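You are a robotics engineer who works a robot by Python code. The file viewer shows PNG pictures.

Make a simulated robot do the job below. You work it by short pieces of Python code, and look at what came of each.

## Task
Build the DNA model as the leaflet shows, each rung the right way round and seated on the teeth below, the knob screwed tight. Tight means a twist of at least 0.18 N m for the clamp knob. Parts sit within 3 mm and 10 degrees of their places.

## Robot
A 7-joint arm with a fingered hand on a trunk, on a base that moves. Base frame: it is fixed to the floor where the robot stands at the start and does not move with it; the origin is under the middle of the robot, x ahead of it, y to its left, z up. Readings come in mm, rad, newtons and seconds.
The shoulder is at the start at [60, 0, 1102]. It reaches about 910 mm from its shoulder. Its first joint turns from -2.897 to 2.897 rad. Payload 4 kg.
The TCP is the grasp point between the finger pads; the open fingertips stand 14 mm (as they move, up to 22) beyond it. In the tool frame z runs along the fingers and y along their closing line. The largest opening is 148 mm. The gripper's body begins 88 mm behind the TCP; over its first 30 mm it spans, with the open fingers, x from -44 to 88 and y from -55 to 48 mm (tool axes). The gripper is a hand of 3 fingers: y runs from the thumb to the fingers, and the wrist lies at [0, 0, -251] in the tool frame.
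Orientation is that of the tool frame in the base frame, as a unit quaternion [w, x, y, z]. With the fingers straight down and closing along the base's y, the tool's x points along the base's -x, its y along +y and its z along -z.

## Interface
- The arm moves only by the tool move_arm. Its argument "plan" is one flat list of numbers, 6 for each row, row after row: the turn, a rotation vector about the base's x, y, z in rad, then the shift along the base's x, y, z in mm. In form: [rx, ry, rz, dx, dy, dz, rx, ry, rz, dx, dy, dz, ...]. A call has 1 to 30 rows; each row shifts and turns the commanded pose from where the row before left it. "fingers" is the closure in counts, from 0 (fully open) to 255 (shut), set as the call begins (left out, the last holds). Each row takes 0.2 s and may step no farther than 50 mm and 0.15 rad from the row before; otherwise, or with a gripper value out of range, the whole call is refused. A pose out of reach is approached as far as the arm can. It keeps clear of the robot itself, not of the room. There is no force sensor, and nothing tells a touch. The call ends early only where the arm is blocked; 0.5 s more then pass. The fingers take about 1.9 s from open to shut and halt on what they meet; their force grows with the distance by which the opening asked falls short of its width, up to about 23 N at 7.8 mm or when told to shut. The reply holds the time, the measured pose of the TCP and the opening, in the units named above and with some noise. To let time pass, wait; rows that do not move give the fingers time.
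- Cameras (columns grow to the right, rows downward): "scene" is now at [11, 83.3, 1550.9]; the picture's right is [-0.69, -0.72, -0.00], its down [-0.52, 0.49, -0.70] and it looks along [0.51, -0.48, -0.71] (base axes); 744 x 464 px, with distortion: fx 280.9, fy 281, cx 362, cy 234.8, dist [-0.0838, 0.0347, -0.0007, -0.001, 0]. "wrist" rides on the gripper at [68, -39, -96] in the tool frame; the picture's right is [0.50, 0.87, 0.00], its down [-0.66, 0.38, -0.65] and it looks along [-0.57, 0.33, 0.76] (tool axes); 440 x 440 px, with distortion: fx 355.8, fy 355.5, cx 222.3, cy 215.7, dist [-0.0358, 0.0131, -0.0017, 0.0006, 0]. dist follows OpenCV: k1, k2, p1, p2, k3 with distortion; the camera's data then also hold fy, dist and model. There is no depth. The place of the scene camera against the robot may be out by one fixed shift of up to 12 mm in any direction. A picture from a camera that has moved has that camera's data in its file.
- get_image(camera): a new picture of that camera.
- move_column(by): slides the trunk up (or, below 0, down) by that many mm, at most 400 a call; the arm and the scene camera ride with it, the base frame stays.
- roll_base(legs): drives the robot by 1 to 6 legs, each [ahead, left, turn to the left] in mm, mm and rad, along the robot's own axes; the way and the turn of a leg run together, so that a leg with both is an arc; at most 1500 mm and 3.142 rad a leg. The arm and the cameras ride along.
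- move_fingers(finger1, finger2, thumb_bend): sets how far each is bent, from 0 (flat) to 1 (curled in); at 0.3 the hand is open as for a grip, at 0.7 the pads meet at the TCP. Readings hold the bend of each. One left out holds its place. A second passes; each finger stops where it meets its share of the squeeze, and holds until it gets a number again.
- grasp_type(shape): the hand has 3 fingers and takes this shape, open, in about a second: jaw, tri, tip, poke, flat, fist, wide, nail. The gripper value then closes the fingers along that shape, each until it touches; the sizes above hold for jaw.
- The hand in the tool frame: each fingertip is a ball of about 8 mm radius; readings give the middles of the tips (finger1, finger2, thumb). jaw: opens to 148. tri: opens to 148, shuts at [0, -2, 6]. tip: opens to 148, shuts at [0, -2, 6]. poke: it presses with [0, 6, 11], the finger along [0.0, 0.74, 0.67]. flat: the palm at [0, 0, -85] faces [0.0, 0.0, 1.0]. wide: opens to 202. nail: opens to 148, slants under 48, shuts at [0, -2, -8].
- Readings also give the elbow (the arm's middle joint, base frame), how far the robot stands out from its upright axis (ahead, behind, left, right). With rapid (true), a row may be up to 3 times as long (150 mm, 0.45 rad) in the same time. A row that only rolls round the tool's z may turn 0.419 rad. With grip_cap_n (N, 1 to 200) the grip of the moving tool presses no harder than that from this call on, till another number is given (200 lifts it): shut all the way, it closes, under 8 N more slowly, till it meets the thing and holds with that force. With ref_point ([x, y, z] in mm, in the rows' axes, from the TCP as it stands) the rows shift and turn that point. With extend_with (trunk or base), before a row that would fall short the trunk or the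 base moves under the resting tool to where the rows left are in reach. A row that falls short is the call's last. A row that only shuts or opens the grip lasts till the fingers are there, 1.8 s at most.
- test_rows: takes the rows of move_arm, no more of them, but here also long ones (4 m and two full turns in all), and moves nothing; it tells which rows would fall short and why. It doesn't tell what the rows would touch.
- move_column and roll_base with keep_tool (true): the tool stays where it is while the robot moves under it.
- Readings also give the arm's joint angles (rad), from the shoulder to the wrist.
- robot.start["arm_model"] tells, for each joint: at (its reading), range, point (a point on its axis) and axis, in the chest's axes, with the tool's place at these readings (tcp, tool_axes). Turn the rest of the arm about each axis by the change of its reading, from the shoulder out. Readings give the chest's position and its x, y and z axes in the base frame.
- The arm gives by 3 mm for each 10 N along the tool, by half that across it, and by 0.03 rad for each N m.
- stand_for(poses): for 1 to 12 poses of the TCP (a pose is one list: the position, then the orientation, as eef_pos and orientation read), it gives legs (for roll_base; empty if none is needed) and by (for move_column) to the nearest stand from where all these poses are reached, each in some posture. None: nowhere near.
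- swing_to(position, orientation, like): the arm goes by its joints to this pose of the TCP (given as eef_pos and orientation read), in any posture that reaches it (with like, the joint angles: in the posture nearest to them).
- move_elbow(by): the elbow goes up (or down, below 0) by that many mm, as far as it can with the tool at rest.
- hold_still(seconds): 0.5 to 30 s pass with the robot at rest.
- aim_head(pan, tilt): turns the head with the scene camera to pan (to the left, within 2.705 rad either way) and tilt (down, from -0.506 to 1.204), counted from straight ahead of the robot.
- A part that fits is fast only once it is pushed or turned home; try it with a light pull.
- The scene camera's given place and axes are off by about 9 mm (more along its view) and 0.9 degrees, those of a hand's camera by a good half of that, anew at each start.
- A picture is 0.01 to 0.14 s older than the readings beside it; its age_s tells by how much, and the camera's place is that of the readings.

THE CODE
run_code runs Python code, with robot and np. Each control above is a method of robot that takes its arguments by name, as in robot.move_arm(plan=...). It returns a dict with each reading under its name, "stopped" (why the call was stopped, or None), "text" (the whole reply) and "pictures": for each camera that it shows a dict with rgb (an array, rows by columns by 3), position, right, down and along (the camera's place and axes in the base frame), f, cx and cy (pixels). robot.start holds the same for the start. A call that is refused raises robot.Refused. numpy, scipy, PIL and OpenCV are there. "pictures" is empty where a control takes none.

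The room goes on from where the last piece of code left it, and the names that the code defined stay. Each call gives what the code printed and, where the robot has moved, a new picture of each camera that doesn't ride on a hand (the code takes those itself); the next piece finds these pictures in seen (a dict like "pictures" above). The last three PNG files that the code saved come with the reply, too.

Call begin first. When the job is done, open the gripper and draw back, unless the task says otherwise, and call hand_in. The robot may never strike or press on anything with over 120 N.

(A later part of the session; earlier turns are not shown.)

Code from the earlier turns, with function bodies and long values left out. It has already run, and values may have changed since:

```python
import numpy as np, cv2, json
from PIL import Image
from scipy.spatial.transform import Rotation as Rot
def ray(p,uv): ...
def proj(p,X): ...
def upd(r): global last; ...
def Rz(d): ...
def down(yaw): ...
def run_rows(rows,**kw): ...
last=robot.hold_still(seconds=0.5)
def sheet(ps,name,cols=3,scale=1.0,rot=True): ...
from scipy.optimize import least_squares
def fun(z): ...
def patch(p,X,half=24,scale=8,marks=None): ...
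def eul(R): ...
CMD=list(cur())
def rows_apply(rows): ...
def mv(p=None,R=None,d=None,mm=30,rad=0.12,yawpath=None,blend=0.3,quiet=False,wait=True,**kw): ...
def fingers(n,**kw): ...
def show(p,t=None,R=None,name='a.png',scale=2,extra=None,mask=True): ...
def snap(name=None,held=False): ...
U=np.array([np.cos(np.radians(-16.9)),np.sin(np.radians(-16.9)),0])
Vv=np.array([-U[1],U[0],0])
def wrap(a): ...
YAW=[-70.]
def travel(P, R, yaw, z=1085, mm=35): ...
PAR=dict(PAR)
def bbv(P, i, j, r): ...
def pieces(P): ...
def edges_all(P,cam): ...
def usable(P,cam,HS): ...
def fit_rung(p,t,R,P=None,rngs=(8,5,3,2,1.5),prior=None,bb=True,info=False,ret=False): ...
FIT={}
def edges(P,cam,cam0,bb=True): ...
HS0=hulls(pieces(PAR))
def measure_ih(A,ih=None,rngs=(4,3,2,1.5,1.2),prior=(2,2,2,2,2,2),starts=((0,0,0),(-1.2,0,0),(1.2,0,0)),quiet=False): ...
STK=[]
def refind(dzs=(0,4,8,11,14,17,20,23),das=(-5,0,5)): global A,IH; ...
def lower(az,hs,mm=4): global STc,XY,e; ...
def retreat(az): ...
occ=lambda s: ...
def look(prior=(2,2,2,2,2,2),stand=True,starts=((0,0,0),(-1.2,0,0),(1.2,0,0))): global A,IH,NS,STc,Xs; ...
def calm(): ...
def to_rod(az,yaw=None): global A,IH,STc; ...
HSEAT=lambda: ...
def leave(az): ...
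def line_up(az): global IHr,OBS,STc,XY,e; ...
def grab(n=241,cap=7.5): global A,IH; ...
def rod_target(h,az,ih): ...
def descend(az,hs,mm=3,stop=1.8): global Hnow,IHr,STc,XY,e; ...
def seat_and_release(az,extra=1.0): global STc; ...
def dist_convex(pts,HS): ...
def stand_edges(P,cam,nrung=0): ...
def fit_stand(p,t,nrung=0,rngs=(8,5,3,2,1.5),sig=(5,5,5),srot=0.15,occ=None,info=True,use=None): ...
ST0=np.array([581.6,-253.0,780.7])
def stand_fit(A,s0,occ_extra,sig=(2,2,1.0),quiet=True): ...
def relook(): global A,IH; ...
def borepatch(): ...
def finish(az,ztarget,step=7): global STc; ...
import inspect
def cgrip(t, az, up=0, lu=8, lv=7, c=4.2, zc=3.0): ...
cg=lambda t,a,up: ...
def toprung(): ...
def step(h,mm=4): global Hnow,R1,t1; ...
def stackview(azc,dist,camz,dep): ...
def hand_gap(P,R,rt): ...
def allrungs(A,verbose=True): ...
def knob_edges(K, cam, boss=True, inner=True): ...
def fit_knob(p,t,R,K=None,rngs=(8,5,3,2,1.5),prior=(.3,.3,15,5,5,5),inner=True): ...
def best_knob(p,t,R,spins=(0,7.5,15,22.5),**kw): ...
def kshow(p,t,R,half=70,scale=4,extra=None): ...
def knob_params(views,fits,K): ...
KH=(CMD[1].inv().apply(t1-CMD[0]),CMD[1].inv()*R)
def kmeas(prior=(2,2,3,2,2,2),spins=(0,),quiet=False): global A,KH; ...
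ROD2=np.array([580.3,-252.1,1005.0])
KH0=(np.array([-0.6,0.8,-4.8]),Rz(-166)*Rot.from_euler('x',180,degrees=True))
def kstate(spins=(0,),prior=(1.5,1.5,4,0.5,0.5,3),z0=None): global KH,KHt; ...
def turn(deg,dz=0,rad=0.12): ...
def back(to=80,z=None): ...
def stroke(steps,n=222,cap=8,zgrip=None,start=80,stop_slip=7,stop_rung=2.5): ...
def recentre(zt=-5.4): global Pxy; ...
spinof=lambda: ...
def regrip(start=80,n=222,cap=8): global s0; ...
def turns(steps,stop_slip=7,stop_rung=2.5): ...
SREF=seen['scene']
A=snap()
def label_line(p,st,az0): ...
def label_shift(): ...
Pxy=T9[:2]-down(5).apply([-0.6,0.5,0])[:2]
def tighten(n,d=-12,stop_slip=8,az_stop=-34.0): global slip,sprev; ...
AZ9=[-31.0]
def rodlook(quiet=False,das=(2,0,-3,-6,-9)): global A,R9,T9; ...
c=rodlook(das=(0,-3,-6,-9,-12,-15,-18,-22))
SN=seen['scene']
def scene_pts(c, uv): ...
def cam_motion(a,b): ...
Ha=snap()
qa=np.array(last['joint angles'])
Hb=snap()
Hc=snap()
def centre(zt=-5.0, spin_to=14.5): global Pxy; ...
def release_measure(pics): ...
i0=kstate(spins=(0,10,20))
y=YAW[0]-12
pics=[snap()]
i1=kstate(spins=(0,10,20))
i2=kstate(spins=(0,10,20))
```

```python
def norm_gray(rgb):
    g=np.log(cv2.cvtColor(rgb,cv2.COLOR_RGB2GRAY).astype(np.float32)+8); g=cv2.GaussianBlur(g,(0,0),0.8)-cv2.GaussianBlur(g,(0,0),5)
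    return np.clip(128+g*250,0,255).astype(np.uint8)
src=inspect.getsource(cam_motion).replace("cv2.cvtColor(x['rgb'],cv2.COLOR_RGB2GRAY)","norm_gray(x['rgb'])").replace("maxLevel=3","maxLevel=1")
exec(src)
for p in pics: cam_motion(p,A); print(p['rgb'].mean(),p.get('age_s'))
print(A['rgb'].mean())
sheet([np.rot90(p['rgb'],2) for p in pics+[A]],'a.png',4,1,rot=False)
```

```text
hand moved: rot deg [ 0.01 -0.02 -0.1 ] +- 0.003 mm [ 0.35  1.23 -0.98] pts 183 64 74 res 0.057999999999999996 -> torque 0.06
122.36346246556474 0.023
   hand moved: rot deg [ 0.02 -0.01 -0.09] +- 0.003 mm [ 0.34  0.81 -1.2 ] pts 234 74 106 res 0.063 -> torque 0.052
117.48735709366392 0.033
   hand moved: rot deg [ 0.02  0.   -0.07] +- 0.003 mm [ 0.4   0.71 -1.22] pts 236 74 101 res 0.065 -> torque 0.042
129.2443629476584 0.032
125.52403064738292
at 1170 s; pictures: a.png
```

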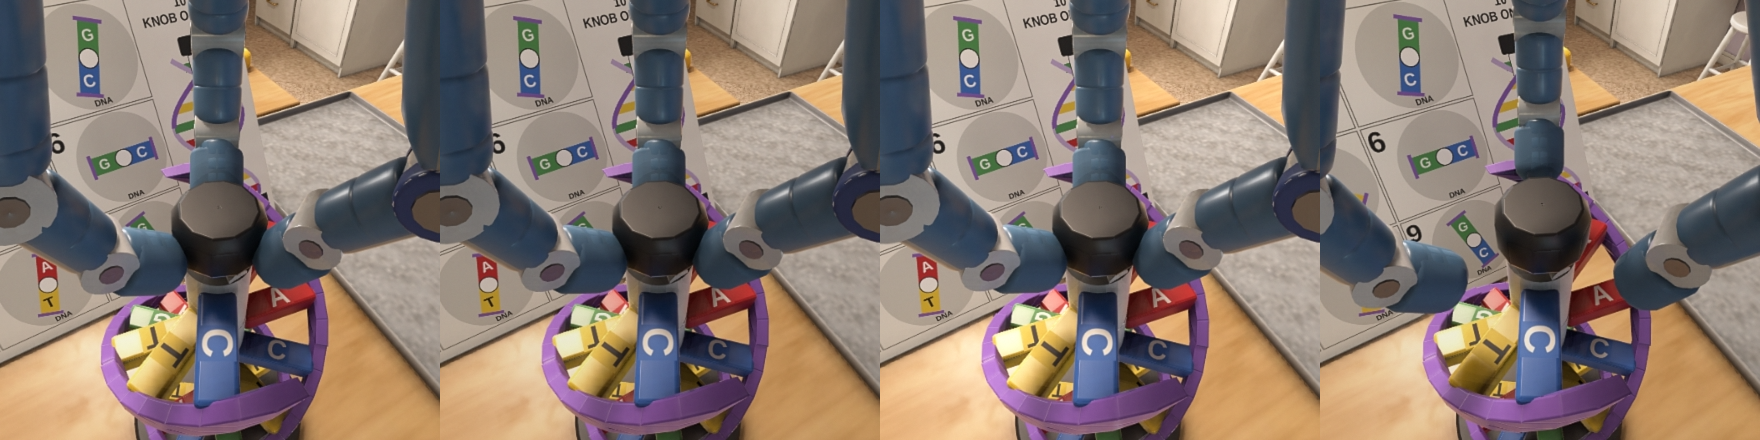

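```python
LOG=[]
def roll(deg,rate=0.41,dz=0):
    n=int(np.ceil(abs(np.radians(deg))/rate)); ax=CMD[1].apply([0,0,-1.])
    rows=[list(ax*np.radians(deg)/n)+[0,0,dz/n]]*n
    r=run_rows(rows); rows_apply(rows); YAW[0]+=deg
    if r.get('stopped'): print('stopped',r['stopped'])
def trial(deg,rate=0.41,press=6,n=228,cap=14,zt=-2.8):
    fingers(168); centre(zt); a0=AZ9[0]; sp0=spinof()
    fingers(n,grip_cap_n=cap); calm()
    mv(d=[0,0,-press],mm=2,blend=0,quiet=True); calm()
    roll(deg,rate); p1=snap(); i1=kstate(spins=(0,10,20))
    out=release_measure([p1]); i2=kstate(spins=(0,10,20)); sl=(spinof()-sp0+15)%30-15
    ls=label_shift(); LOG.append((deg,rate,round(sl,1),round(AZ9[0]-a0,1),round(AZ9[0],1),round(out[0][0],3),round(out[0][1],1),ls)); print('LOG',LOG[-1])
    mv(d=[0,0,press-1],mm=3,blend=0,quiet=True)
    sheet([i1,i2],'a.png',2,1,rot=False)
fingers(168); mv(d=[0,0,4],mm=3,blend=0,quiet=True); turn(30)
trial(-23)
```

```text
fingers 168 49.1 [[29.6, 15.5, 6.1], [-27.4, 16.2, 5.3], [0.0, -33.5, 5.6]]
fingers 168 49.1 [[29.6, 15.5, 6.1], [-27.4, 16.2, 5.3], [0.0, -33.5, 5.6]]
z 1006.4 read 1007.8 yaw -46 | rung9 in tool [ 0.   -0.06 30.71] az -46.8 (165) | knob [-0.65 -0.18 -5.13] tilt [ 0.2 -0.3] spin 11.0 (88) | knob top over rung 35.8
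z 1008.7 read 1009.8 yaw -43 | rung9 in tool [ 0.34  0.58 33.08] az -46.9 (178) | knob [ 0.04  0.2  -3.36] tilt [ 0.  -0.2] spin 14.2 (90) | knob top over rung 36.4
fingers 228 24.7 [[18.9, 10.6, 6.8], [-16.8, 10.9, 5.0], [-0.8, -20.5, 5.8]]
z 1002.7 read 1007.6 yaw -66 | rung9 in tool [ 1.59  0.42 28.07] az -47.2 (92) | knob [-0.42  1.62 -3.19] tilt [ 0.5 -0.2] spin 8.3 (76) | knob top over rung 31.3
   hand moved: rot deg [-0.    0.04 -0.11] +- 0.005 mm [ 0.34  0.33 -4.66] pts 197 98 44 res 0.16799999999999998 -> torque 0.063
   torque (cw +), press N: [[0.06, 15.52]]
z 1002.7 read 1002.0 yaw -66 | rung9 in tool [ 1.19  0.33 26.25] az -47.8 (129) | knob [-0.45  0.95 -8.19] tilt [ 0.8 -0.3] spin 9.5 (82) | knob top over rung 34.4
LOG (-23, 0.41, np.float64(-4.6), np.float64(-1.0), np.float64(-47.8), np.float64(0.063), np.float64(15.5), (-1.4, 0.1, 0.98))
at 1185 s; pictures: scene, a.png
```

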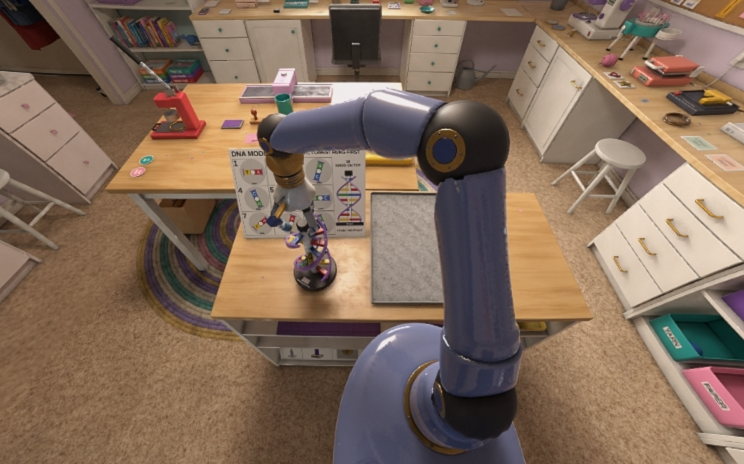

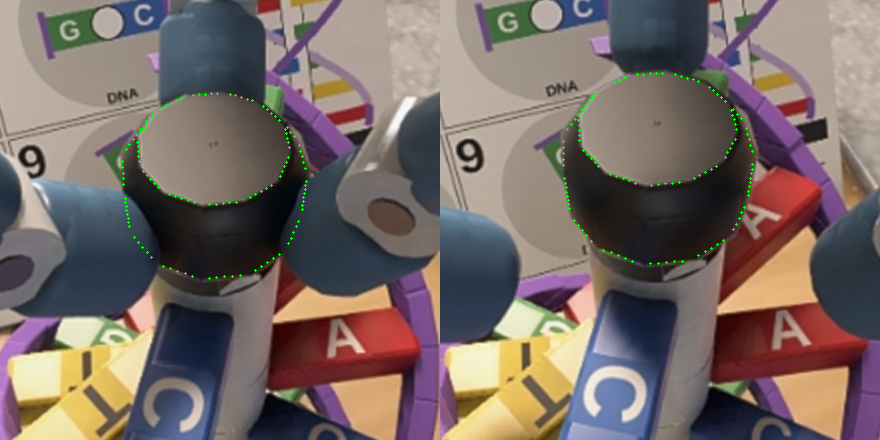

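```python
def reposition(y):
    fingers(168); turn(y-YAW[0],0,rad=0.14)
for i in range(2):
    k=round((-36-YAW[0])/30); reposition(YAW[0]+30*k)
    trial(-35,press=5,zt=-3.8)
    if LOG[-1][5]>0.15 or np.hypot(LOG[-1][7][0]+1.4,LOG[-1][7][1])>0.6: break
```

```text
fingers 168 48.7 [[28.0, 16.3, 6.0], [-29.5, 14.9, 6.8], [-0.2, -33.5, 6.4]]
fingers 168 48.7 [[28.0, 16.3, 6.0], [-29.5, 14.9, 6.8], [-0.2, -33.5, 6.4]]
z 1007.7 read 1008.5 yaw -36 | rung9 in tool [ 0.46  1.94 32.23] az -47.7 (171) | knob [-0.1   1.55 -3.94] tilt [ 0.3 -0.2] spin 8.6 (77) | knob top over rung 36.2
z 1007.9 read 1006.9 yaw -30 | rung9 in tool [-0.22  0.74 31.69] az -47.7 (174) | knob [-1.07  0.72 -3.59] tilt [0.7 0. ] spin 11.8 (83) | knob top over rung 35.3
fingers 228 29.1 [[17.2, 11.0, 5.3], [-18.1, 10.6, 5.5], [-0.2, -20.5, 5.2]]
z 1002.9 read 1006.4 yaw -65 | rung9 in tool [ 0.9  -0.15 30.21] az -49.1 (132) | knob [-0.73  0.59 -4.37] tilt [1.  0.3] spin 3.5 (75) | knob top over rung 34.6
   hand moved: rot deg [ 0.02  0.07 -0.24] +- 0.004 mm [ 0.27  0.91 -2.13] pts 168 95 35 res 0.076 -> torque 0.143
   torque (cw +), press N: [[0.14, 7.1]]
z 1002.9 read 1004.1 yaw -65 | rung9 in tool [ 0.17 -0.79 27.6 ] az -48.8 (140) | knob [-1.11 -0.43 -7.3 ] tilt [ 0.4 -0.6] spin 7.1 (76) | knob top over rung 34.9
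LOG (-35, 0.41, np.float64(-4.7), np.float64(-1.1), np.float64(-48.8), np.float64(0.143), np.float64(7.1), (-1.4, 0.1, 0.98))
fingers 168 50.2 [[27.5, 17.5, 7.0], [-28.8, 16.4, 5.8], [-0.5, -33.5, 5.7]]
fingers 168 50.2 [[27.5, 17.5, 7.0], [-28.8, 16.4, 5.8], [-0.5, -33.5, 5.7]]
z 1006.9 read 1007.9 yaw -35 | rung9 in tool [-0.27  0.45 31.07] az -48.8 (182) | knob [-1.22  0.55 -4.21] tilt [ 0.8 -0.2] spin 5.6 (78) | knob top over rung 35.3
z 1007.3 read 1008.5 yaw -26 | rung9 in tool [-0.22  0.16 31.52] az -48.5 (166) | knob [-0.32 -0.43 -5.15] tilt [-0.2  0.2] spin 15.2 (83) | knob top over rung 36.7
fingers 228 25.2 [[18.0, 11.4, 5.4], [-17.0, 10.1, 5.9], [-0.3, -20.2, 6.1]]
z 1002.3 read 1006.4 yaw -61 | rung9 in tool [ 0.88  0.36 29.26] az -50.4 (137) | knob [-0.38  0.98 -5.05] tilt [0.9 0.8] spin 5.5 (69) | knob top over rung 34.3
   hand moved: rot deg [-0.05 -0.06 -0.37] +- 0.006 mm [-0.24  1.24 -3.67] pts 233 159 41 res 0.08199999999999999 -> torque 0.217
   torque (cw +), press N: [[0.22, 12.24]]
z 1002.3 read 1002.5 yaw -61 | rung9 in tool [-0.37  0.03 25.57] az -49.9 (148) | knob [-1.07  0.13 -9.34] tilt [ 1.6 -2.1] spin 7.0 (78) | knob top over rung 34.9
LOG (-35, 0.41, np.float64(-8.2), np.float64(-1.4), np.float64(-49.9), np.float64(0.217), np.float64(12.2), (-1.5, 0.0, 0.98))
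at 1214 s; pictures: scene, a.png
```

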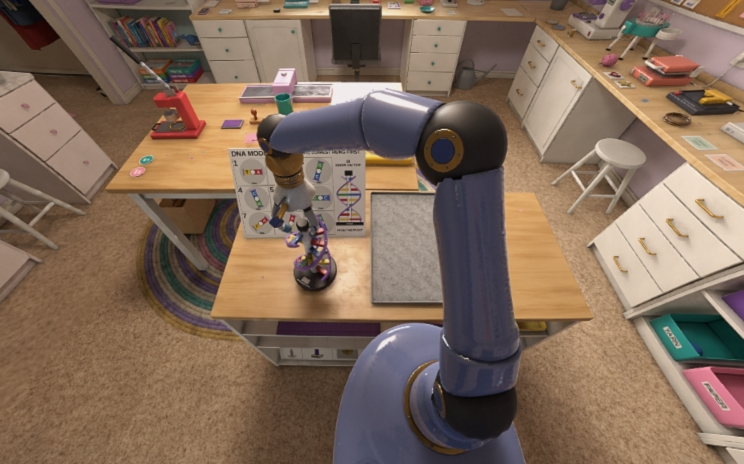

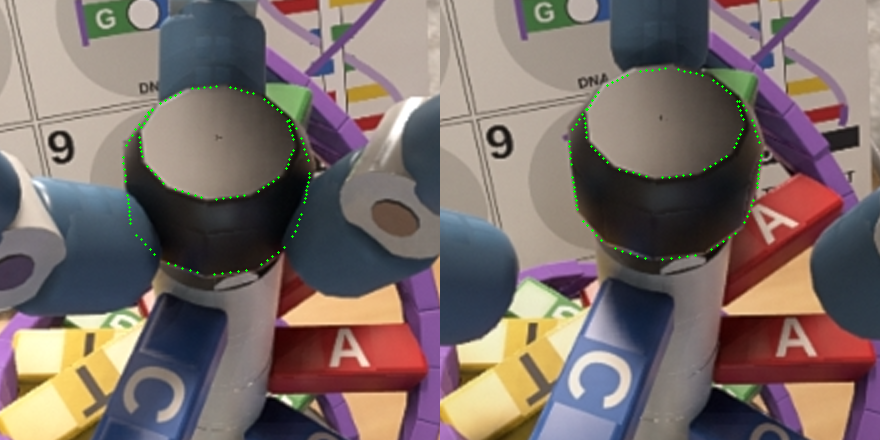

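```python
reposition(YAW[0]-60); centre(-5.3,spin_to=13); s0=spinof(); KANG=[0.0]
fingers(228,grip_cap_n=14); calm(); mv(d=[0,0,-3],mm=2,blend=0,quiet=True); calm()
def rodlook_das(das):
    rodlook.__defaults__=(False,das)
rodlook_das((6,3,0,-3))
def loosen(n,d=15,az_stop=-24):
    ims=[]
    for i in range(n):
        if YAW[0]+d>88: print('end of range'); break
        turn(d,0.05,rad=0.06); ims.append(kstate(spins=(0,10,20))); KANG[0]+=d; ls=label_shift()
        print('      loosened',KANG[0],'slip',round((spinof()-s0+15)%30-15,1),'label',ls)
        if AZ9[0]>az_stop or np.hypot(ls[0]+0.7,ls[1])>1.6 or KH[0][2]>-2: print('!! stop'); break
    sheet(ims[-6:],'a.png',3,1,rot=False)
loosen(6)
```

```text
fingers 168 49.2 [[28.3, 16.1, 5.8], [-28.3, 16.2, 5.3], [0.0, -33.1, 6.4]]
z 1006.3 read 1005.0 yaw -121 | rung9 in tool [-1.22 -0.21 30.1 ] az -50.2 (179) | knob [-0.9   0.22 -6.41] tilt [-1.8 -1.1] spin 9.4 (85) | knob top over rung 36.5
z 1007.4 read 1007.6 yaw -117 | rung9 in tool [-0.66 -0.28 31.14] az -50.4 (165) | knob [-0.69  0.24 -5.11] tilt [-1.4 -0.9] spin 10.7 (93) | knob top over rung 36.2
fingers 228 29.5 [[17.5, 9.7, 4.6], [-18.3, 9.7, 5.4], [-0.2, -20.8, 5.7]]
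z 1004.4 read 1005.0 yaw -102 | rung9 in tool [-0.79 -0.42 29.25] az -46.8 (164) | knob [-0.99 -0.09 -7.27] tilt [-1.5 -1.3] spin 15.0 (72) | knob top over rung 36.5
      loosened 15.0 slip 4.3 label (-1.4, 0.0, 0.98)
z 1004.5 read 1005.3 yaw -87 | rung9 in tool [-0.34 -0.53 29.24] az -42.4 (163) | knob [-1.39  0.16 -6.05] tilt [-0.6  0.2] spin 13.8 (68) | knob top over rung 35.3
      loosened 30.0 slip 3.1 label (-1.4, 0.0, 0.98)
z 1004.5 read 1005.2 yaw -72 | rung9 in tool [ 0.03 -0.65 28.91] az -38.8 (131) | knob [-1.52  0.21 -5.39] tilt [0.6 0.2] spin 11.8 (70) | knob top over rung 34.3
      loosened 45.0 slip 1.1 label (-1.4, 0.1, 0.98)
z 1004.6 read 1005.2 yaw -57 | rung9 in tool [-0.29 -0.43 29.4 ] az -36.5 (120) | knob [-1.3  -0.   -6.07] tilt [ 0.1 -0.1] spin 13.8 (69) | knob top over rung 35.5
      loosened 60.0 slip 3.1 label (-1.4, 0.0, 0.98)
z 1004.6 read 1005.0 yaw -42 | rung9 in tool [-0.38 -0.55 28.99] az -32.4 (124) | knob [-1.4   0.02 -6.3 ] tilt [0.3 1.4] spin 14.2 (68) | knob top over rung 35.3
      loosened 75.0 slip 3.5 label (-1.3, 0.1, 0.98)
z 1004.7 read 1005.0 yaw -27 | rung9 in tool [-0.35 -0.37 28.6 ] az -31.4 (142) | knob [-1.12  0.1  -6.56] tilt [1.  0.9] spin 12.2 (66) | knob top over rung 35.2
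      loosened 90.0 slip 1.5 label (-1.3, 0.2, 0.98)
at 1239 s; pictures: scene, a.png
```

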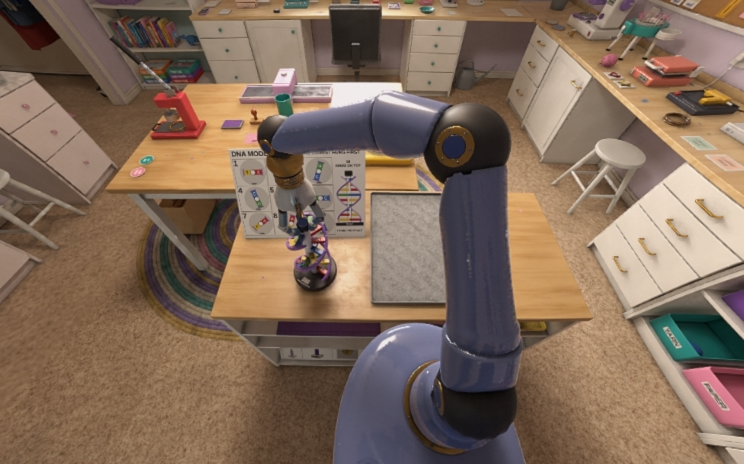

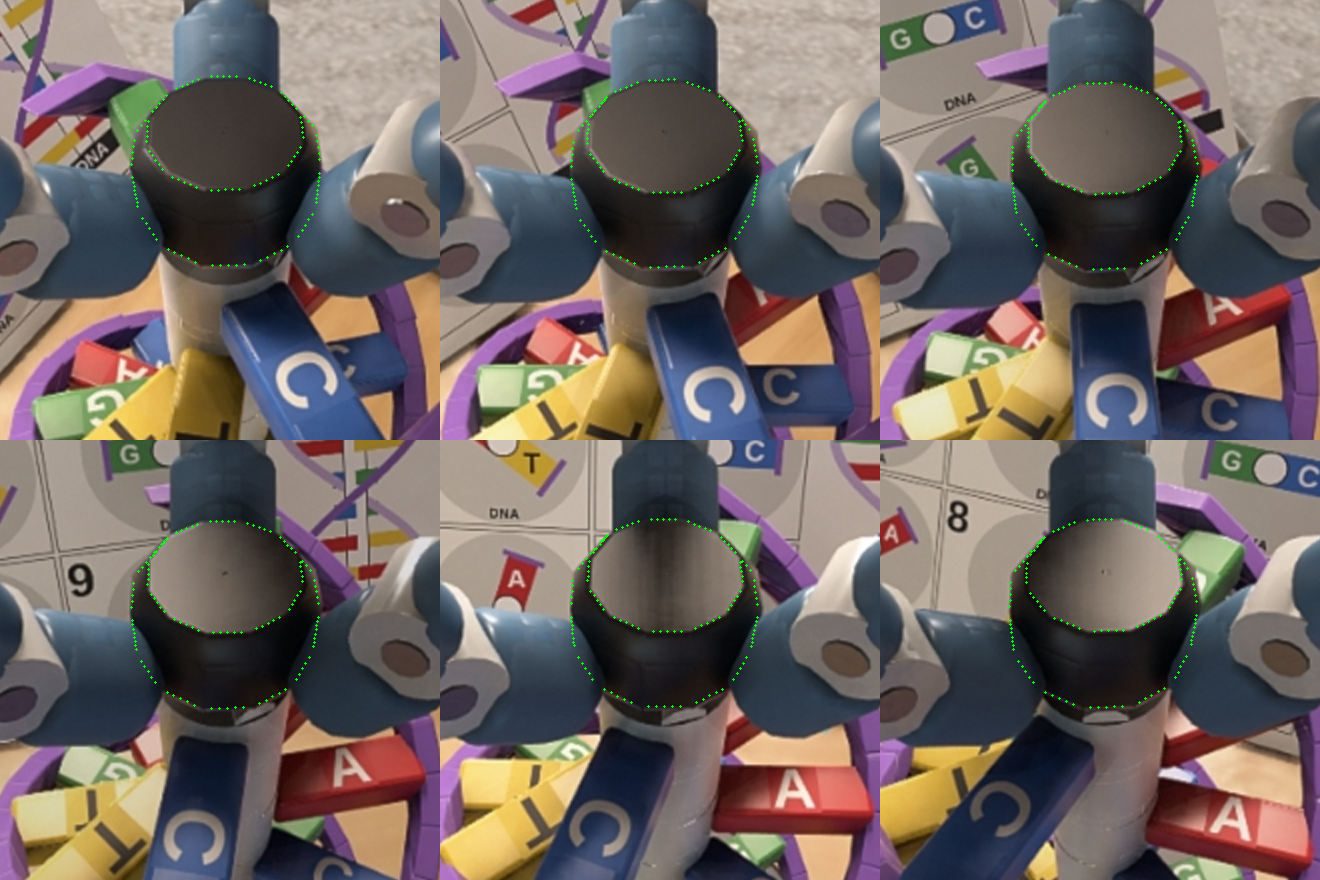

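```python
loosen(4,az_stop=-26.2)
```

```text
z 1004.7 read 1004.6 yaw -12 | rung9 in tool [-0.54 -0.75 28.72] az -27.8 (141) | knob [-0.45 -0.42 -7.78] tilt [-0.7  0.5] spin 15.0 (66) | knob top over rung 36.5
      loosened 105.0 slip 4.3 label (-1.3, 0.1, 0.98)
z 1004.8 read 1004.8 yaw 3 | rung9 in tool [-0.23  0.18 28.79] az -25.7 (142) | knob [-0.58 -0.06 -7.22] tilt [0.  1.4] spin 13.9 (83) | knob top over rung 36.0
      loosened 120.0 slip 3.2 label (-1.3, 0.1, 0.98)
!! stop
at 1243 s; pictures: scene, a.png
```

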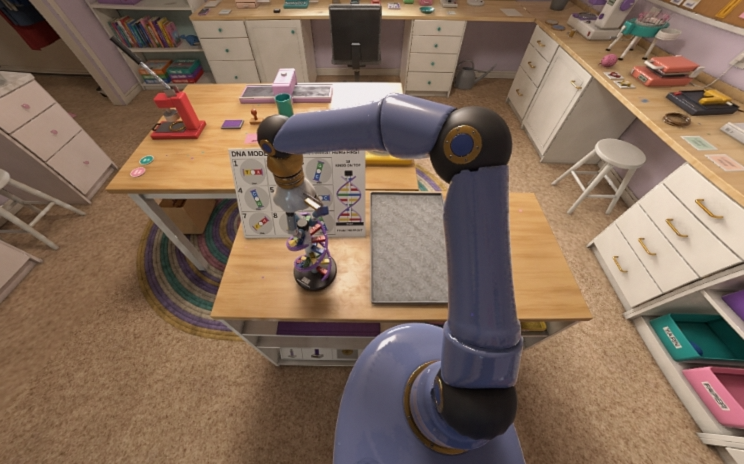

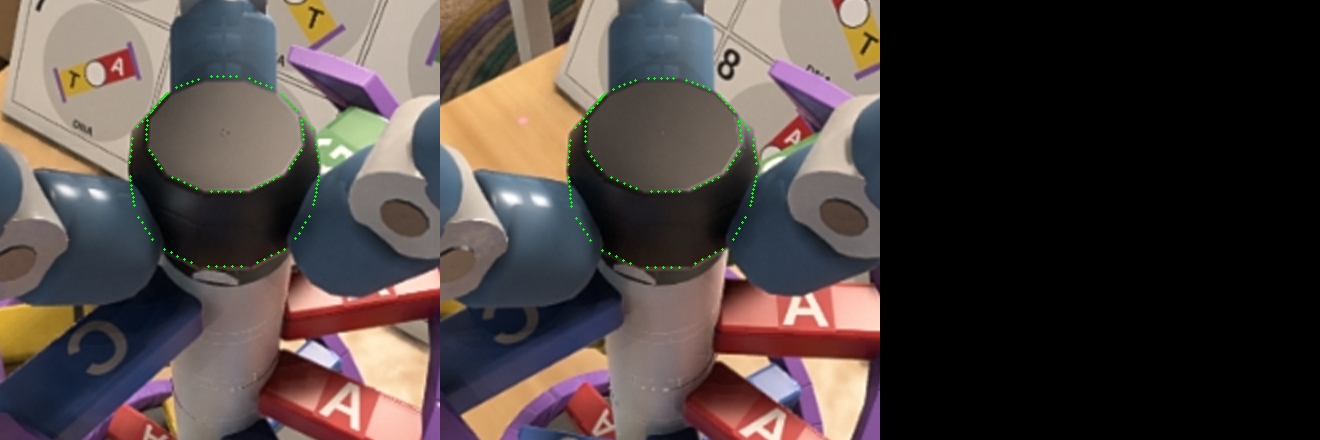

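```python
rodlook_das((3,0,-3,-6,-10))
fingers(168); mv(d=[0,0,3],mm=3,blend=0,quiet=True); reposition(YAW[0]+60)
trial(-115,rate=0.41,press=6,n=232,cap=20,zt=-4.5)
```

```text
fingers 168 49.5 [[29.1, 17.3, 6.7], [-28.9, 17.2, 5.0], [0.7, -33.2, 5.9]]
fingers 168 49.5 [[29.1, 17.3, 6.7], [-28.9, 17.2, 5.0], [0.7, -33.2, 5.9]]
fingers 168 49.5 [[29.1, 17.3, 6.7], [-28.9, 17.2, 5.0], [0.7, -33.2, 5.9]]
z 1007.8 read 1009.4 yaw 63 | rung9 in tool [-0.74  2.16 31.09] az -25.5 (136) | knob [-0.59  1.37 -5.52] tilt [2.1 2.4] spin 13.5 (79) | knob top over rung 36.6
z 1008.8 read 1008.8 yaw 64 | rung9 in tool [-0.66  0.7  32.03] az -25.7 (145) | knob [-0.67  0.45 -3.9 ] tilt [-0.  -0.1] spin 16.9 (86) | knob top over rung 35.9
fingers 232 27.6 [[17.5, 10.0, 5.6], [-17.1, 9.4, 4.8], [0.0, -20.4, 4.3]]
z 1002.8 read 1005.1 yaw -51 | rung9 in tool [ 0.04 -0.25 29.79] az -29.8 (123) | knob [-1.5   0.24 -5.1 ] tilt [0.9 1.1] spin 9.2 (71) | knob top over rung 34.9
   hand moved: rot deg [ 0.04  0.18 -0.19] +- 0.011 mm [-0.78  0.17 -2.81] pts 168 150 25 res 0.05600000000000001 -> torque 0.108
   torque (cw +), press N: [[0.11, 9.37]]
z 1002.8 read 1002.4 yaw -51 | rung9 in tool [-0.75  0.12 26.53] az -30.2 (124) | knob [-1.67  0.4  -8.62] tilt [ 2.1 -1.9] spin 9.7 (81) | knob top over rung 35.2
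LOG (-115, 0.41, np.float64(-7.3), np.float64(-4.6), np.float64(-30.2), np.float64(0.108), np.float64(9.4), (-1.4, 0.0, 0.98))
at 1262 s; pictures: scene, a.png
```

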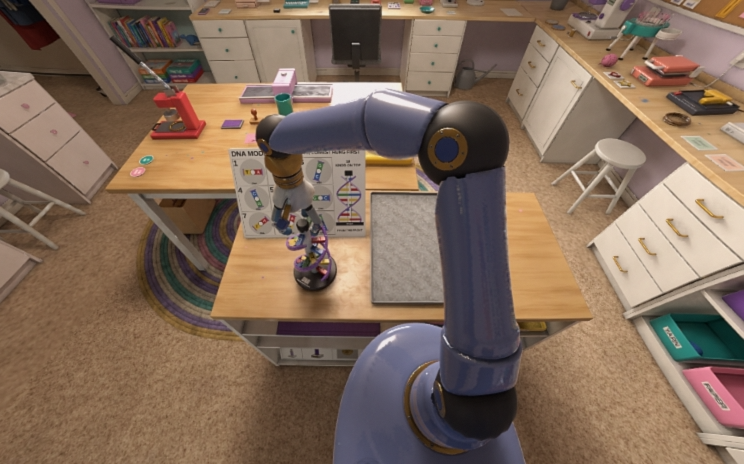

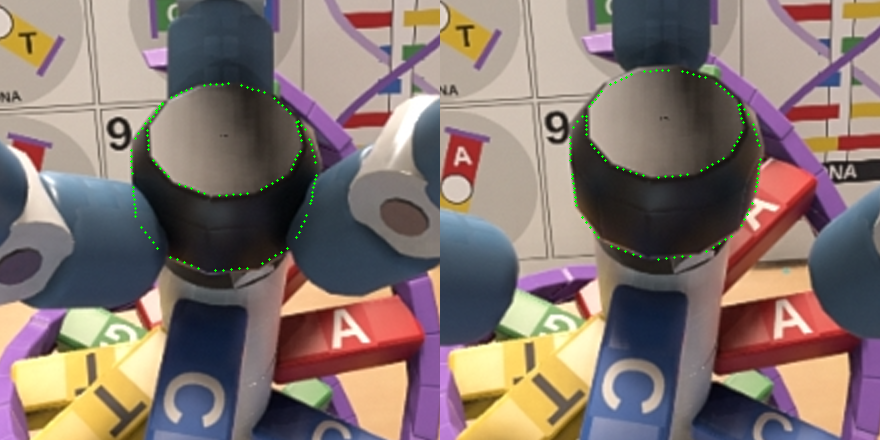

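```python
reposition(YAW[0]+5)
trial(-35,rate=0.41,press=7,n=232,cap=20,zt=-4.5)
```

```text
fingers 168 51.5 [[28.5, 18.0, 6.3], [-27.9, 15.8, 6.5], [-0.7, -33.4, 6.0]]
fingers 168 51.5 [[28.5, 18.0, 6.3], [-27.9, 15.8, 6.5], [-0.7, -33.4, 6.0]]
z 1007.8 read 1006.8 yaw -46 | rung9 in tool [-1.05 -0.57 30.53] az -30.3 (134) | knob [-0.8  -0.54 -6.92] tilt [2.  3.9] spin 13.3 (63) | knob top over rung 37.5
z 1010.2 read 1009.2 yaw -45 | rung9 in tool [-0.67  0.85 33.05] az -30.0 (128) | knob [-1.13  0.54 -3.66] tilt [ 0.4 -0.2] spin 17.5 (84) | knob top over rung 36.7
fingers 232 29.6 [[17.7, 10.7, 5.1], [-17.7, 10.4, 4.8], [0.5, -19.8, 5.6]]
z 1003.2 read 1004.6 yaw -80 | rung9 in tool [ 1.23  0.01 30.01] az -34.3 (142) | knob [-0.11  0.93 -4.19] tilt [0.5 0.1] spin 1.5 (76) | knob top over rung 34.2
   hand moved: rot deg [ 0.01 -0.04 -0.37] +- 0.003 mm [ 1.21  2.   -3.3 ] pts 285 97 131 res 0.075 -> torque 0.217
   torque (cw +), press N: [[0.22, 10.98]]
z 1003.2 read 1002.7 yaw -80 | rung9 in tool [-0.7  -2.21 26.8 ] az -34.2 (161) | knob [-1.12 -0.23 -7.46] tilt [-1.1 -2.2] spin 5.2 (35) | knob top over rung 34.3
LOG (-35, 0.41, np.float64(-12.3), np.float64(-4.2), np.float64(-34.2), np.float64(0.217), np.float64(11.0), (-1.9, 0.6, 0.96))
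at 1278 s; pictures: scene, a.png
```

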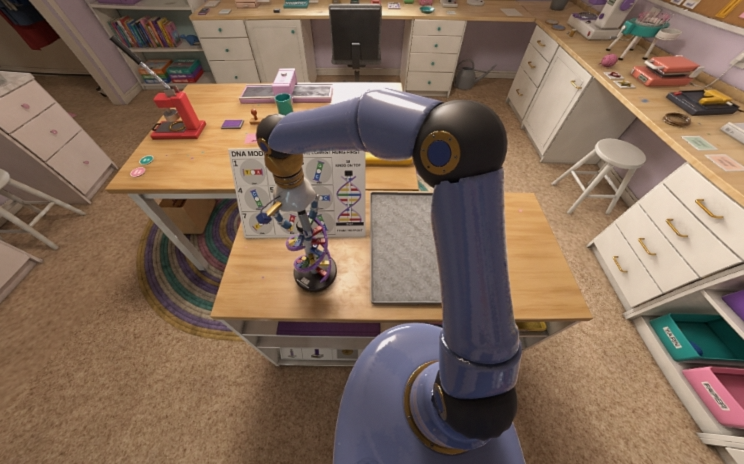

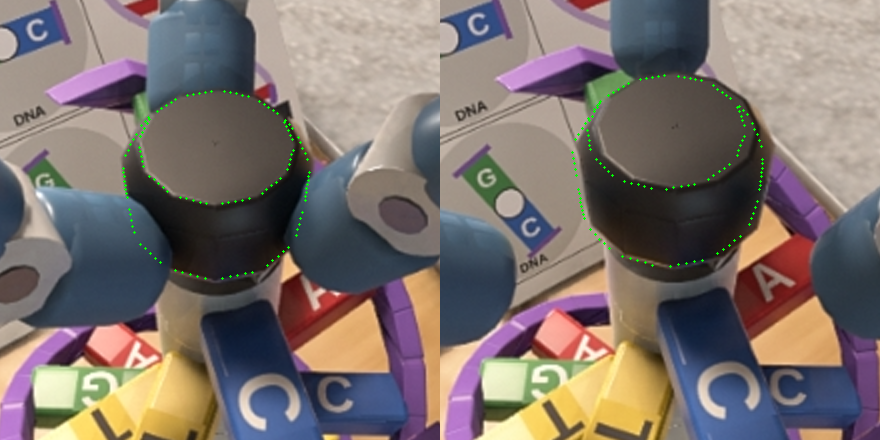

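```python
def kopen():
    # open hand: fit the knob, seeded from the top rung
    global KH0
    c=rodlook(quiet=True); it=CMD[1].inv().apply(T9-CMD[0]); keep=KH0
    KH0=(np.r_[it[:2]*0.7,0.],keep[1]); im=kstate(spins=(0,6,12,18,24),z0=it[2]-35.7); KH0=keep
    print('   abs knob angle',round((YAW[0]-spinof())%30,1)); return im
fingers(168); i0=kopen(); reposition(YAW[0]+40); i1=kopen(); centre(-6.3); i2=kopen()
sheet([i0,i1,i2],'a.png',3,1,rot=False)
```

```text
fingers 168 51.5 [[28.8, 16.5, 5.8], [-29.2, 16.8, 6.1], [-0.3, -33.3, 6.3]]
z 1009.2 read 1007.2 yaw -80 | rung9 in tool [-0.33 -1.09 31.84] az -34.3 (166) | knob [-0.89 -0.72 -3.72] tilt [-0.2 -0.3] spin 1.9 (89) | knob top over rung 35.6
   abs knob angle 8.1
fingers 168 51.5 [[28.8, 16.5, 5.8], [-29.2, 16.8, 6.1], [-0.3, -33.3, 6.3]]
z 1009.2 read 1008.9 yaw -40 | rung9 in tool [ 1.95 -0.49 32.51] az -34.0 (178) | knob [ 1.63 -0.73 -3.87] tilt [ 0.5 -0.3] spin 11.7 (85) | knob top over rung 36.4
   abs knob angle 8.4
z 1009.2 read 1008.9 yaw -40 | rung9 in tool [ 1.95 -0.48 32.51] az -34.0 (179) | knob [ 0.22  0.65 -2.99] tilt [-0.2 -0.3] spin 12.0 (36) | knob top over rung 35.5
z 1005.9 read 1005.1 yaw -37 | rung9 in tool [ 0.79 -0.37 29.37] az -33.5 (150) | knob [-0.03 -0.38 -6.17] tilt [0.5 0.4] spin 16.4 (72) | knob top over rung 35.5
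z 1005.9 read 1005.1 yaw -37 | rung9 in tool [ 0.79 -0.36 29.37] az -33.5 (151) | knob [ 0.52 -0.83 -7.17] tilt [0.2 0.2] spin 13.5 (83) | knob top over rung 36.5
   abs knob angle 9.1
at 1284 s; pictures: scene, a.png
```

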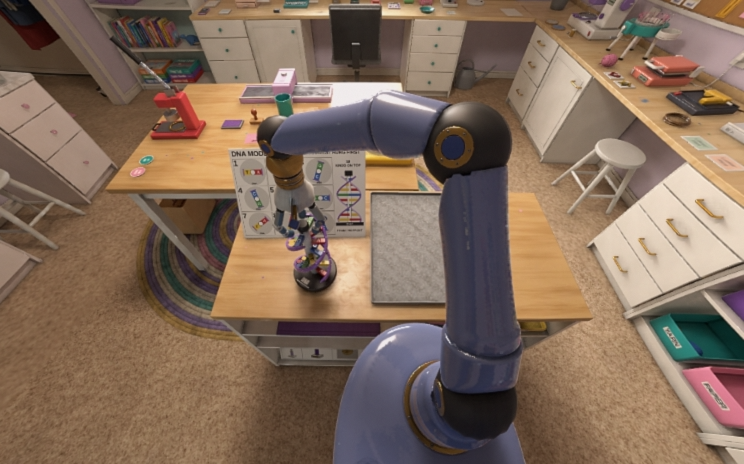

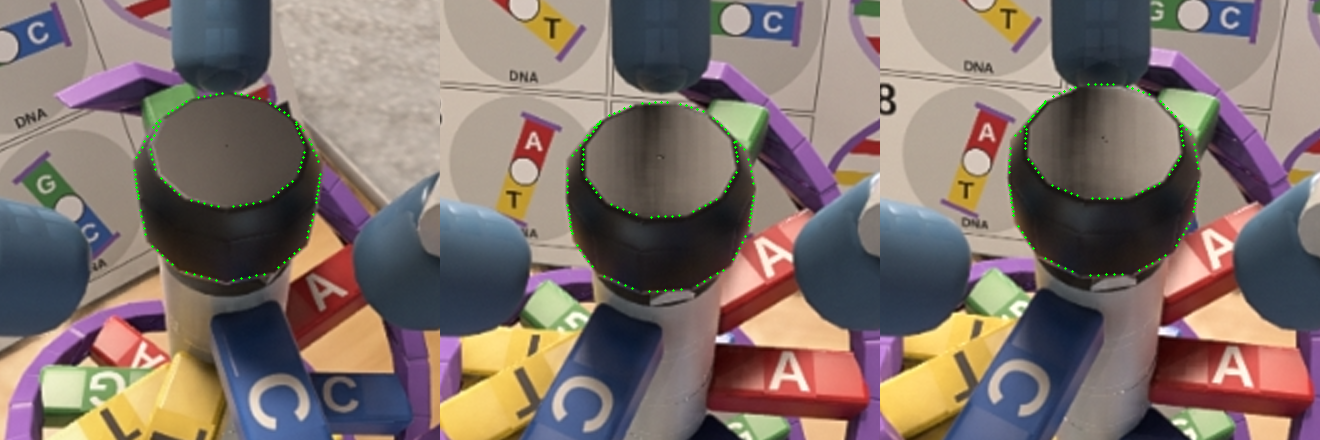

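```python
d=CMD[1].apply([1.1,-0.6,0]); Pxy=CMD[0][:2]+d[:2]; mv(np.r_[Pxy,CMD[0][2]+0.3],down(YAW[0]),mm=2,blend=0,quiet=True); calm(); kopen(); a0=AZ9[0]; k0=YAW[0]-spinof()
fingers(240,grip_cap_n=30); calm(); G0=snap(); i0=kstate(spins=(0,10,20))
mv(d=[0,0,-8],mm=2,blend=0,quiet=True); calm(); i1=kstate(spins=(0,10,20)); print(last['fingertips'],label_shift())
sheet([i0,i1],'a.png',2,1,rot=False)
```

```text
z 1006.2 read 1006.1 yaw -37 | rung9 in tool [-0.6  -0.09 29.92] az -33.5 (154) | knob [-0.83 -0.55 -6.76] tilt [0.  0.2] spin 14.2 (83) | knob top over rung 36.7
   abs knob angle 8.3
fingers 240 27.1 [[17.4, 9.0, 4.9], [-17.8, 10.1, 4.9], [0.1, -20.6, 5.6]]
z 1006.2 read 1005.3 yaw -37 | rung9 in tool [-0.41 -0.1  29.46] az -33.7 (131) | knob [-1.48  0.24 -6.01] tilt [0.5 1.1] spin 13.5 (65) | knob top over rung 35.5
z 998.2 read 1003.6 yaw -37 | rung9 in tool [ 0.23 -2.47 22.32] az -33.2 (92) | knob [-1.52 -0.21 -7.31] tilt [0.6 1.3] spin 13.2 (68) | knob top over rung 29.6
[[17.9, 8.8, 5.5], [-16.8, 9.0, 5.3], [0.1, -20.6, 5.6]] (-2.0, 0.5, 0.96)
at 1291 s; pictures: scene, a.png
```

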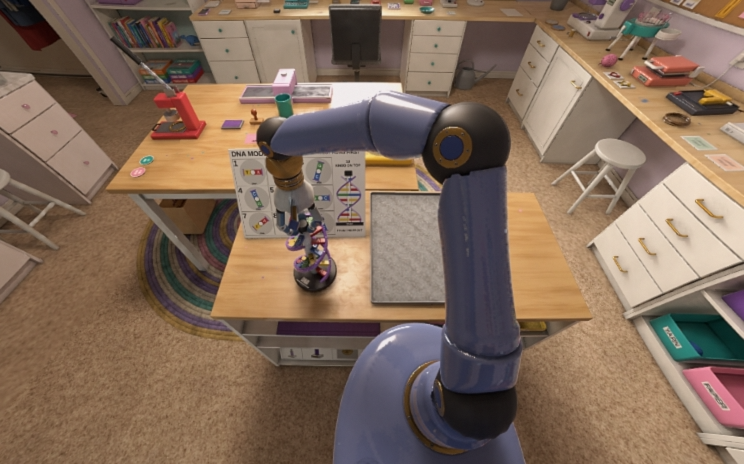

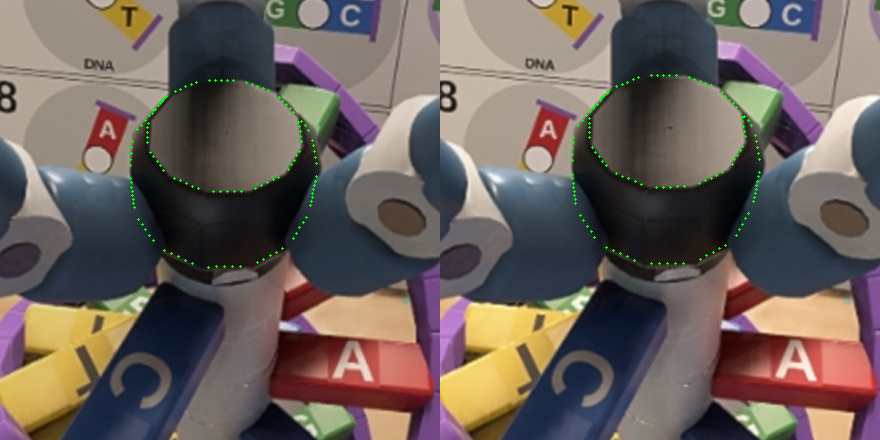

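```python
roll(-35,0.41); p1=snap(); print(label_shift()); upd(robot.hold_still(seconds=0.5)); p2=snap()
out=release_measure([p1,p2]); mv(d=[0,0,8],mm=3,blend=0,quiet=True); calm()
i2=kopen(); print('knob turned',(YAW[0]-spinof()-k0+25+15)%30-15-25,'rung',AZ9[0]-a0,label_shift())
sheet([patch(p1['tool'],np.array([0,0,16.]),half=110,scale=2),i2],'a.png',2,1,rot=False)
```

```text
(-4.1, 0.5, 0.9)
   hand moved: rot deg [ 0.04 -0.09 -1.03] +- 0.006 mm [ 0.8   0.83 -5.21] pts 192 74 70 res 0.199 -> torque 0.601
   hand moved: rot deg [-0.07  0.06 -0.96] +- 0.005 mm [-0.58  3.55 -1.88] pts 164 61 57 res 0.607 -> torque 0.562
   torque (cw +), press N: [[0.6, 17.36], [0.56, 6.25]]
z 1006.2 read 1007.3 yaw -72 | rung9 in tool [ 3.3  -0.87 26.91] az -29.2 (55) | knob [ 4.02 -1.12 -6.26] tilt [-0.2 -0. ] spin 17.6 (86) | knob top over rung 33.2
   abs knob angle 30.0
knob turned -38.3137373427426 rung 0.328467446387954 (-4.6, 0.3, 0.89)
at 1297 s; pictures: scene, a.png
```

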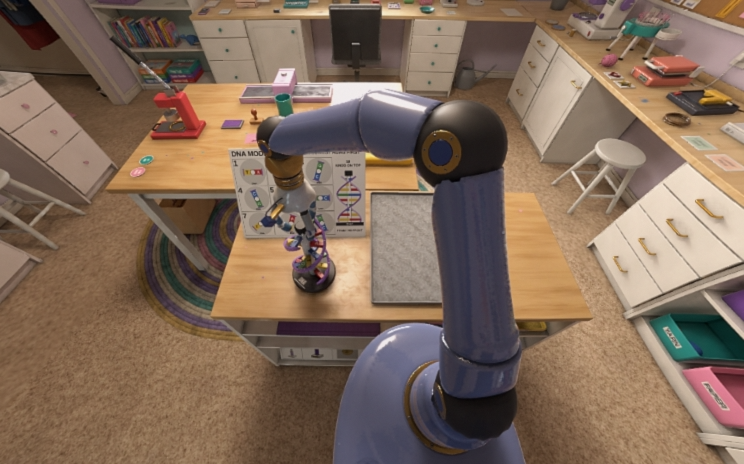

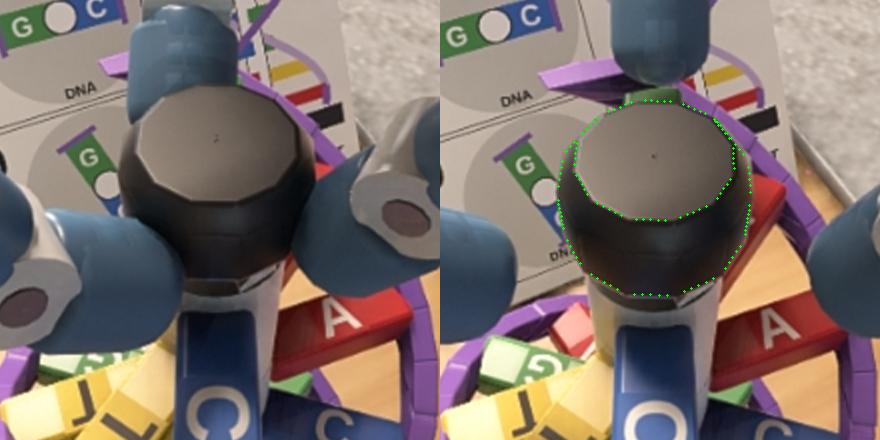

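```python
fingers(160); mv(d=[0,0,35],mm=6,quiet=True,blend=0); mv([CMD[0][0],CMD[0][1],1090],mm=20)
P,R=stackview(-52,190,1150,50); print(P,hand_gap(P,R,50),P+R.apply([0,0,-251]))
travel(P,R,-82,z=1090); fingers(100); mv(P,R,mm=15); calm()
A=snap(); V3=A; show(A['c'],name='a.png',scale=3,mask=False)
```

```text
fingers 160 56.1 [[31.4, 17.9, 6.3], [-31.2, 17.8, 5.1], [0.2, -34.9, 6.6]]
at [ 579.3 -249.  1087.8] err [ 0.19  1.34 -2.2 ] rot [-0.32 -0.05  0.27] q [-0.131, 0.531, 0.813, 1.433, -0.391, 1.344, 0.36] open 56.1
[ 511.83 -164.07 1052.86] 9.631009521804547 [ 514.11 -166.98 1303.83]
at [ 511.2 -160.8 1090.2] err [-0.63  3.27  0.2 ] rot [0.19 0.11 0.44] q [-0.318, 0.469, 0.806, 1.51, -0.326, 1.306, 0.717] open 56.1
fingers 100 89.0 [[44.6, 25.9, 5.9], [-45.4, 26.6, 6.5], [0.0, -53.1, 5.8]]
at [ 510.6 -163.6 1052.9] err [-1.23  0.47  0.04] rot [0.02 0.1  0.44] q [-0.321, 0.489, 0.785, 1.6, -0.346, 1.201, 0.735] open 89.0
at 1306 s; pictures: scene, a.png
```

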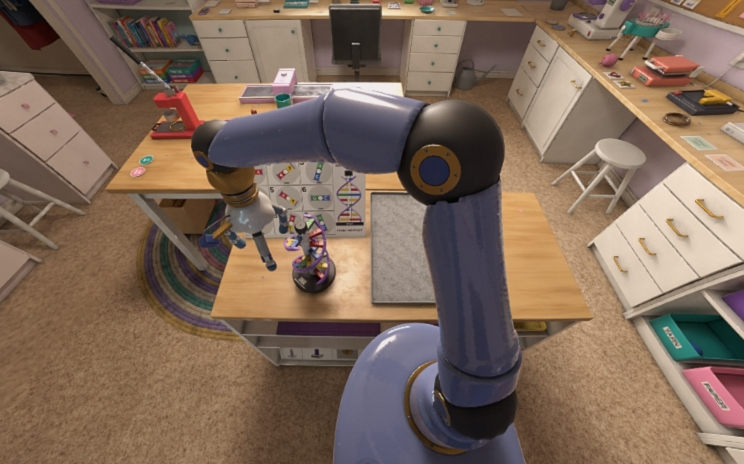

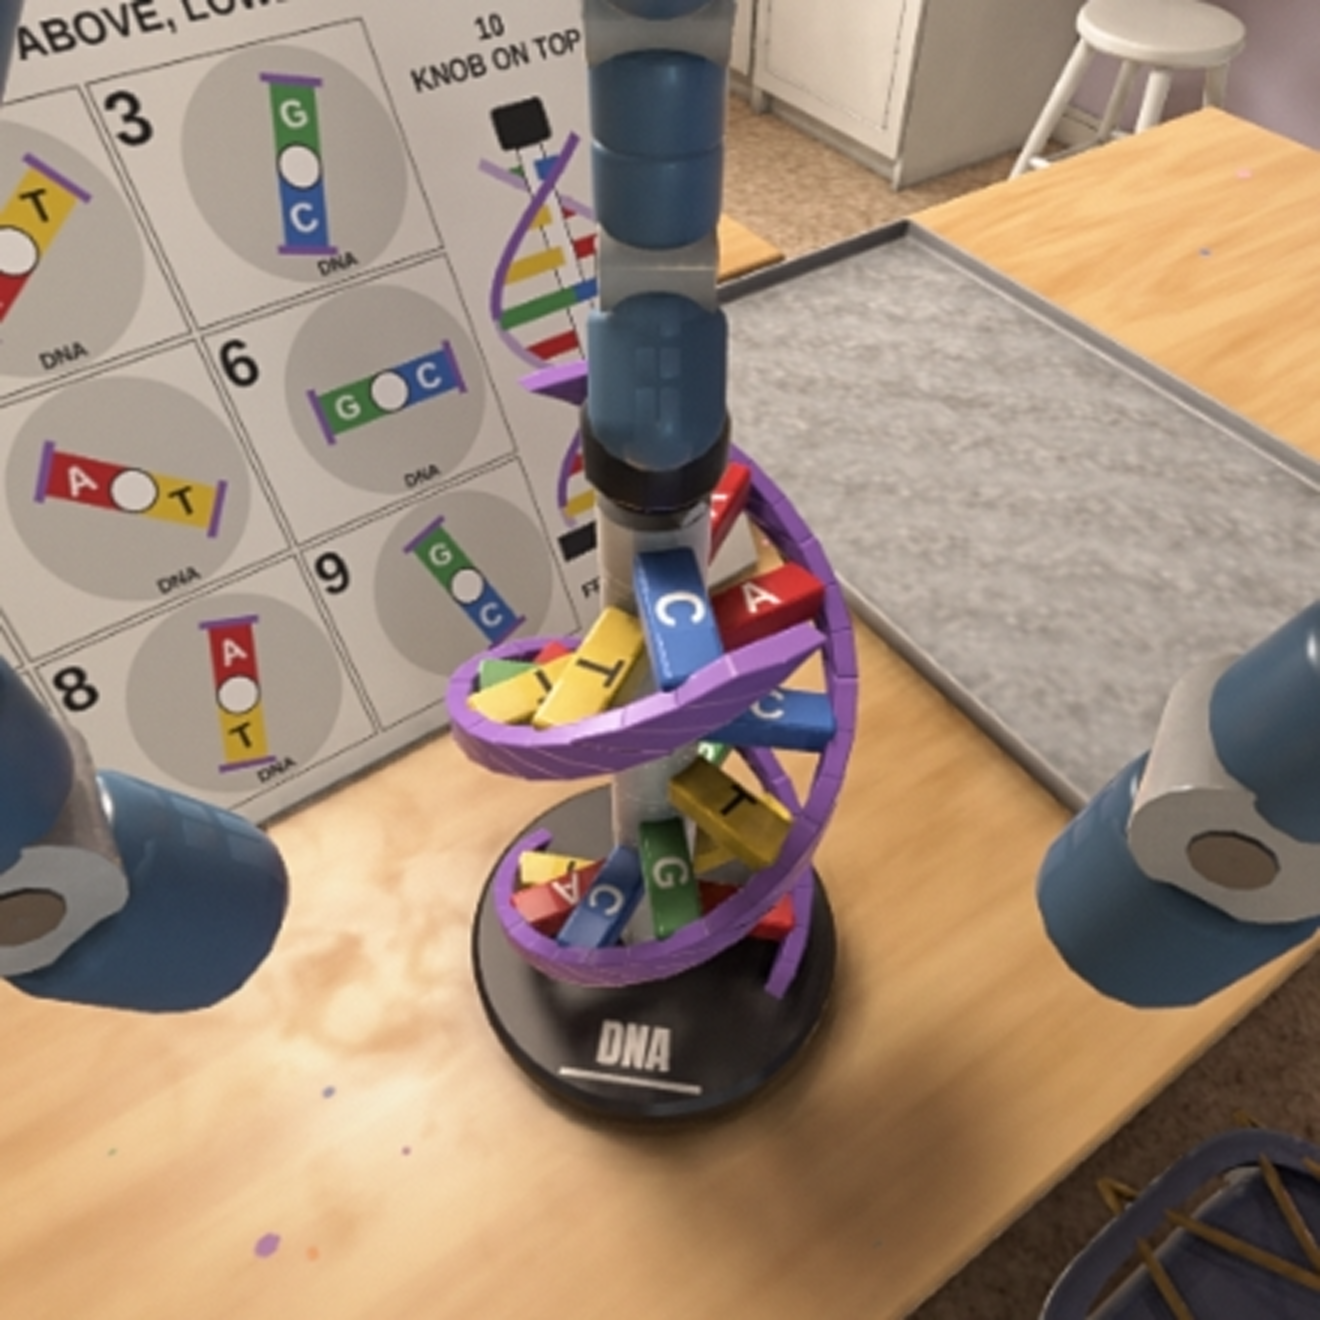

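```python
def full_fit(A,s0,lab0,show_name=None):
    c=dict(A['c']); res=[]; im=cv2.resize(c['rgb'],None,fx=3,fy=3,interpolation=cv2.INTER_CUBIC)
    m=c['mask'].copy(); mx=int(m.max())
    q=proj(c,np.array([[s0[0]+17*np.cos(a),s0[1]+17*np.sin(a),z] for a in np.arange(0,6.3,0.3) for z in(992,1013)])); cv2.fillConvexPoly(m,cv2.convexHull(np.round(q).astype(np.int32)),mx)
    pts=[]
    for i in range(8,-1,-1):
        cc=dict(c); cc['mask']=m.copy(); b=None
        for da in (-9,-6,-3,0,3,6,9):
            try: t1,R1=fit_rung(cc,s0+[0,0,STK[i][0]],Rz(lab0+36*i+da),prior=[.3,.3,3,1,1,1.5],rngs=(4,3,2,1.5,1.2))
            except Exception: continue
            if b is None or FIT['good']>b[0]: b=(FIT['good'],FIT['n'],t1,R1)
        t1,R1=b[2:]; res.append((i+1,t1,wrap(eul(R1)[0]-lab0-36*i),b[0],b[1]))
        cam=R1.inv().apply(c['position']-t1); X,Tn,tag,v,w=usable(PAR,cam,HS0); uv=proj(c,t1+R1.apply(X[v])); k=(uv>0).all(1)&(uv<439).all(1); uv=uv[k]; uv=uv[m[uv[:,1].astype(int),uv[:,0].astype(int)]==0]
        for u in uv: cv2.circle(im,(int(u[0]*3+1),int(u[1]*3+1)),1,(0,255,0),-1)
        for Pc in pieces(PAR):
            q=proj(c,t1+R1.apply(Pc)); cv2.fillConvexPoly(m,cv2.convexHull(np.round(q).astype(np.int32)),mx)
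    for r in res[::-1]: print(r[0],r[1]-s0,'az err',round(r[2],1),r[3:],'height err',round(r[1][2]-s0[2]-22.4-21.74*(r[0]-1),1))
    if show_name: Image.fromarray(np.rot90(im,2).copy()).save(show_name)
    return res
b=None
for dx in (0,-3,-6):
    for dy in (0,3,6):
        s_=ST0+[dx,dy,0]; s1,X=fit_stand(V3['c'],s_,nrung=9,occ=[(s_+[0,0,z],Rz(a-17)) for z,a in STK],rngs=(8,5,3,2,1.5),sig=(3,3,0.7),srot=0.2,info=False)
        if b is None or len(X)>b[0]: b=(len(X),s1,X)
print(b[0],b[1]); SF=b[1]; lab=-149.
for k in range(3): lab=label_line(V3['c'],SF,lab); print(lab)
r3=full_fit(V3,SF,lab,'a.png')
```

```text
57 [ 575.3  -247.22  781.34]
-150.23
-150.25
-150.26
1 [ 0.65  0.01 21.7 ] az err -2.4 (129, 147) height err -0.7
2 [ 0.41  0.08 43.33] az err -3.1 (121, 141) height err -0.8
3 [ 0.23  0.63 64.7 ] az err -3.2 (134, 172) height err -1.2
4 [ 0.24  1.16 87.99] az err -1.3 (108, 152) height err 0.4
5 [  0.9    0.84 109.39] az err -0.8 (127, 172) height err 0.0
6 [  0.68   0.92 131.24] az err 0.7 (147, 169) height err 0.1
7 [  0.77   0.3  152.38] az err 1.5 (144, 177) height err -0.5
8 [  0.91   0.73 174.22] az err 1.9 (151, 172) height err -0.4
9 [  0.55   1.11 196.51] az err 0.0 (190, 211) height err 0.2
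at 1306 s; pictures: a.png
```

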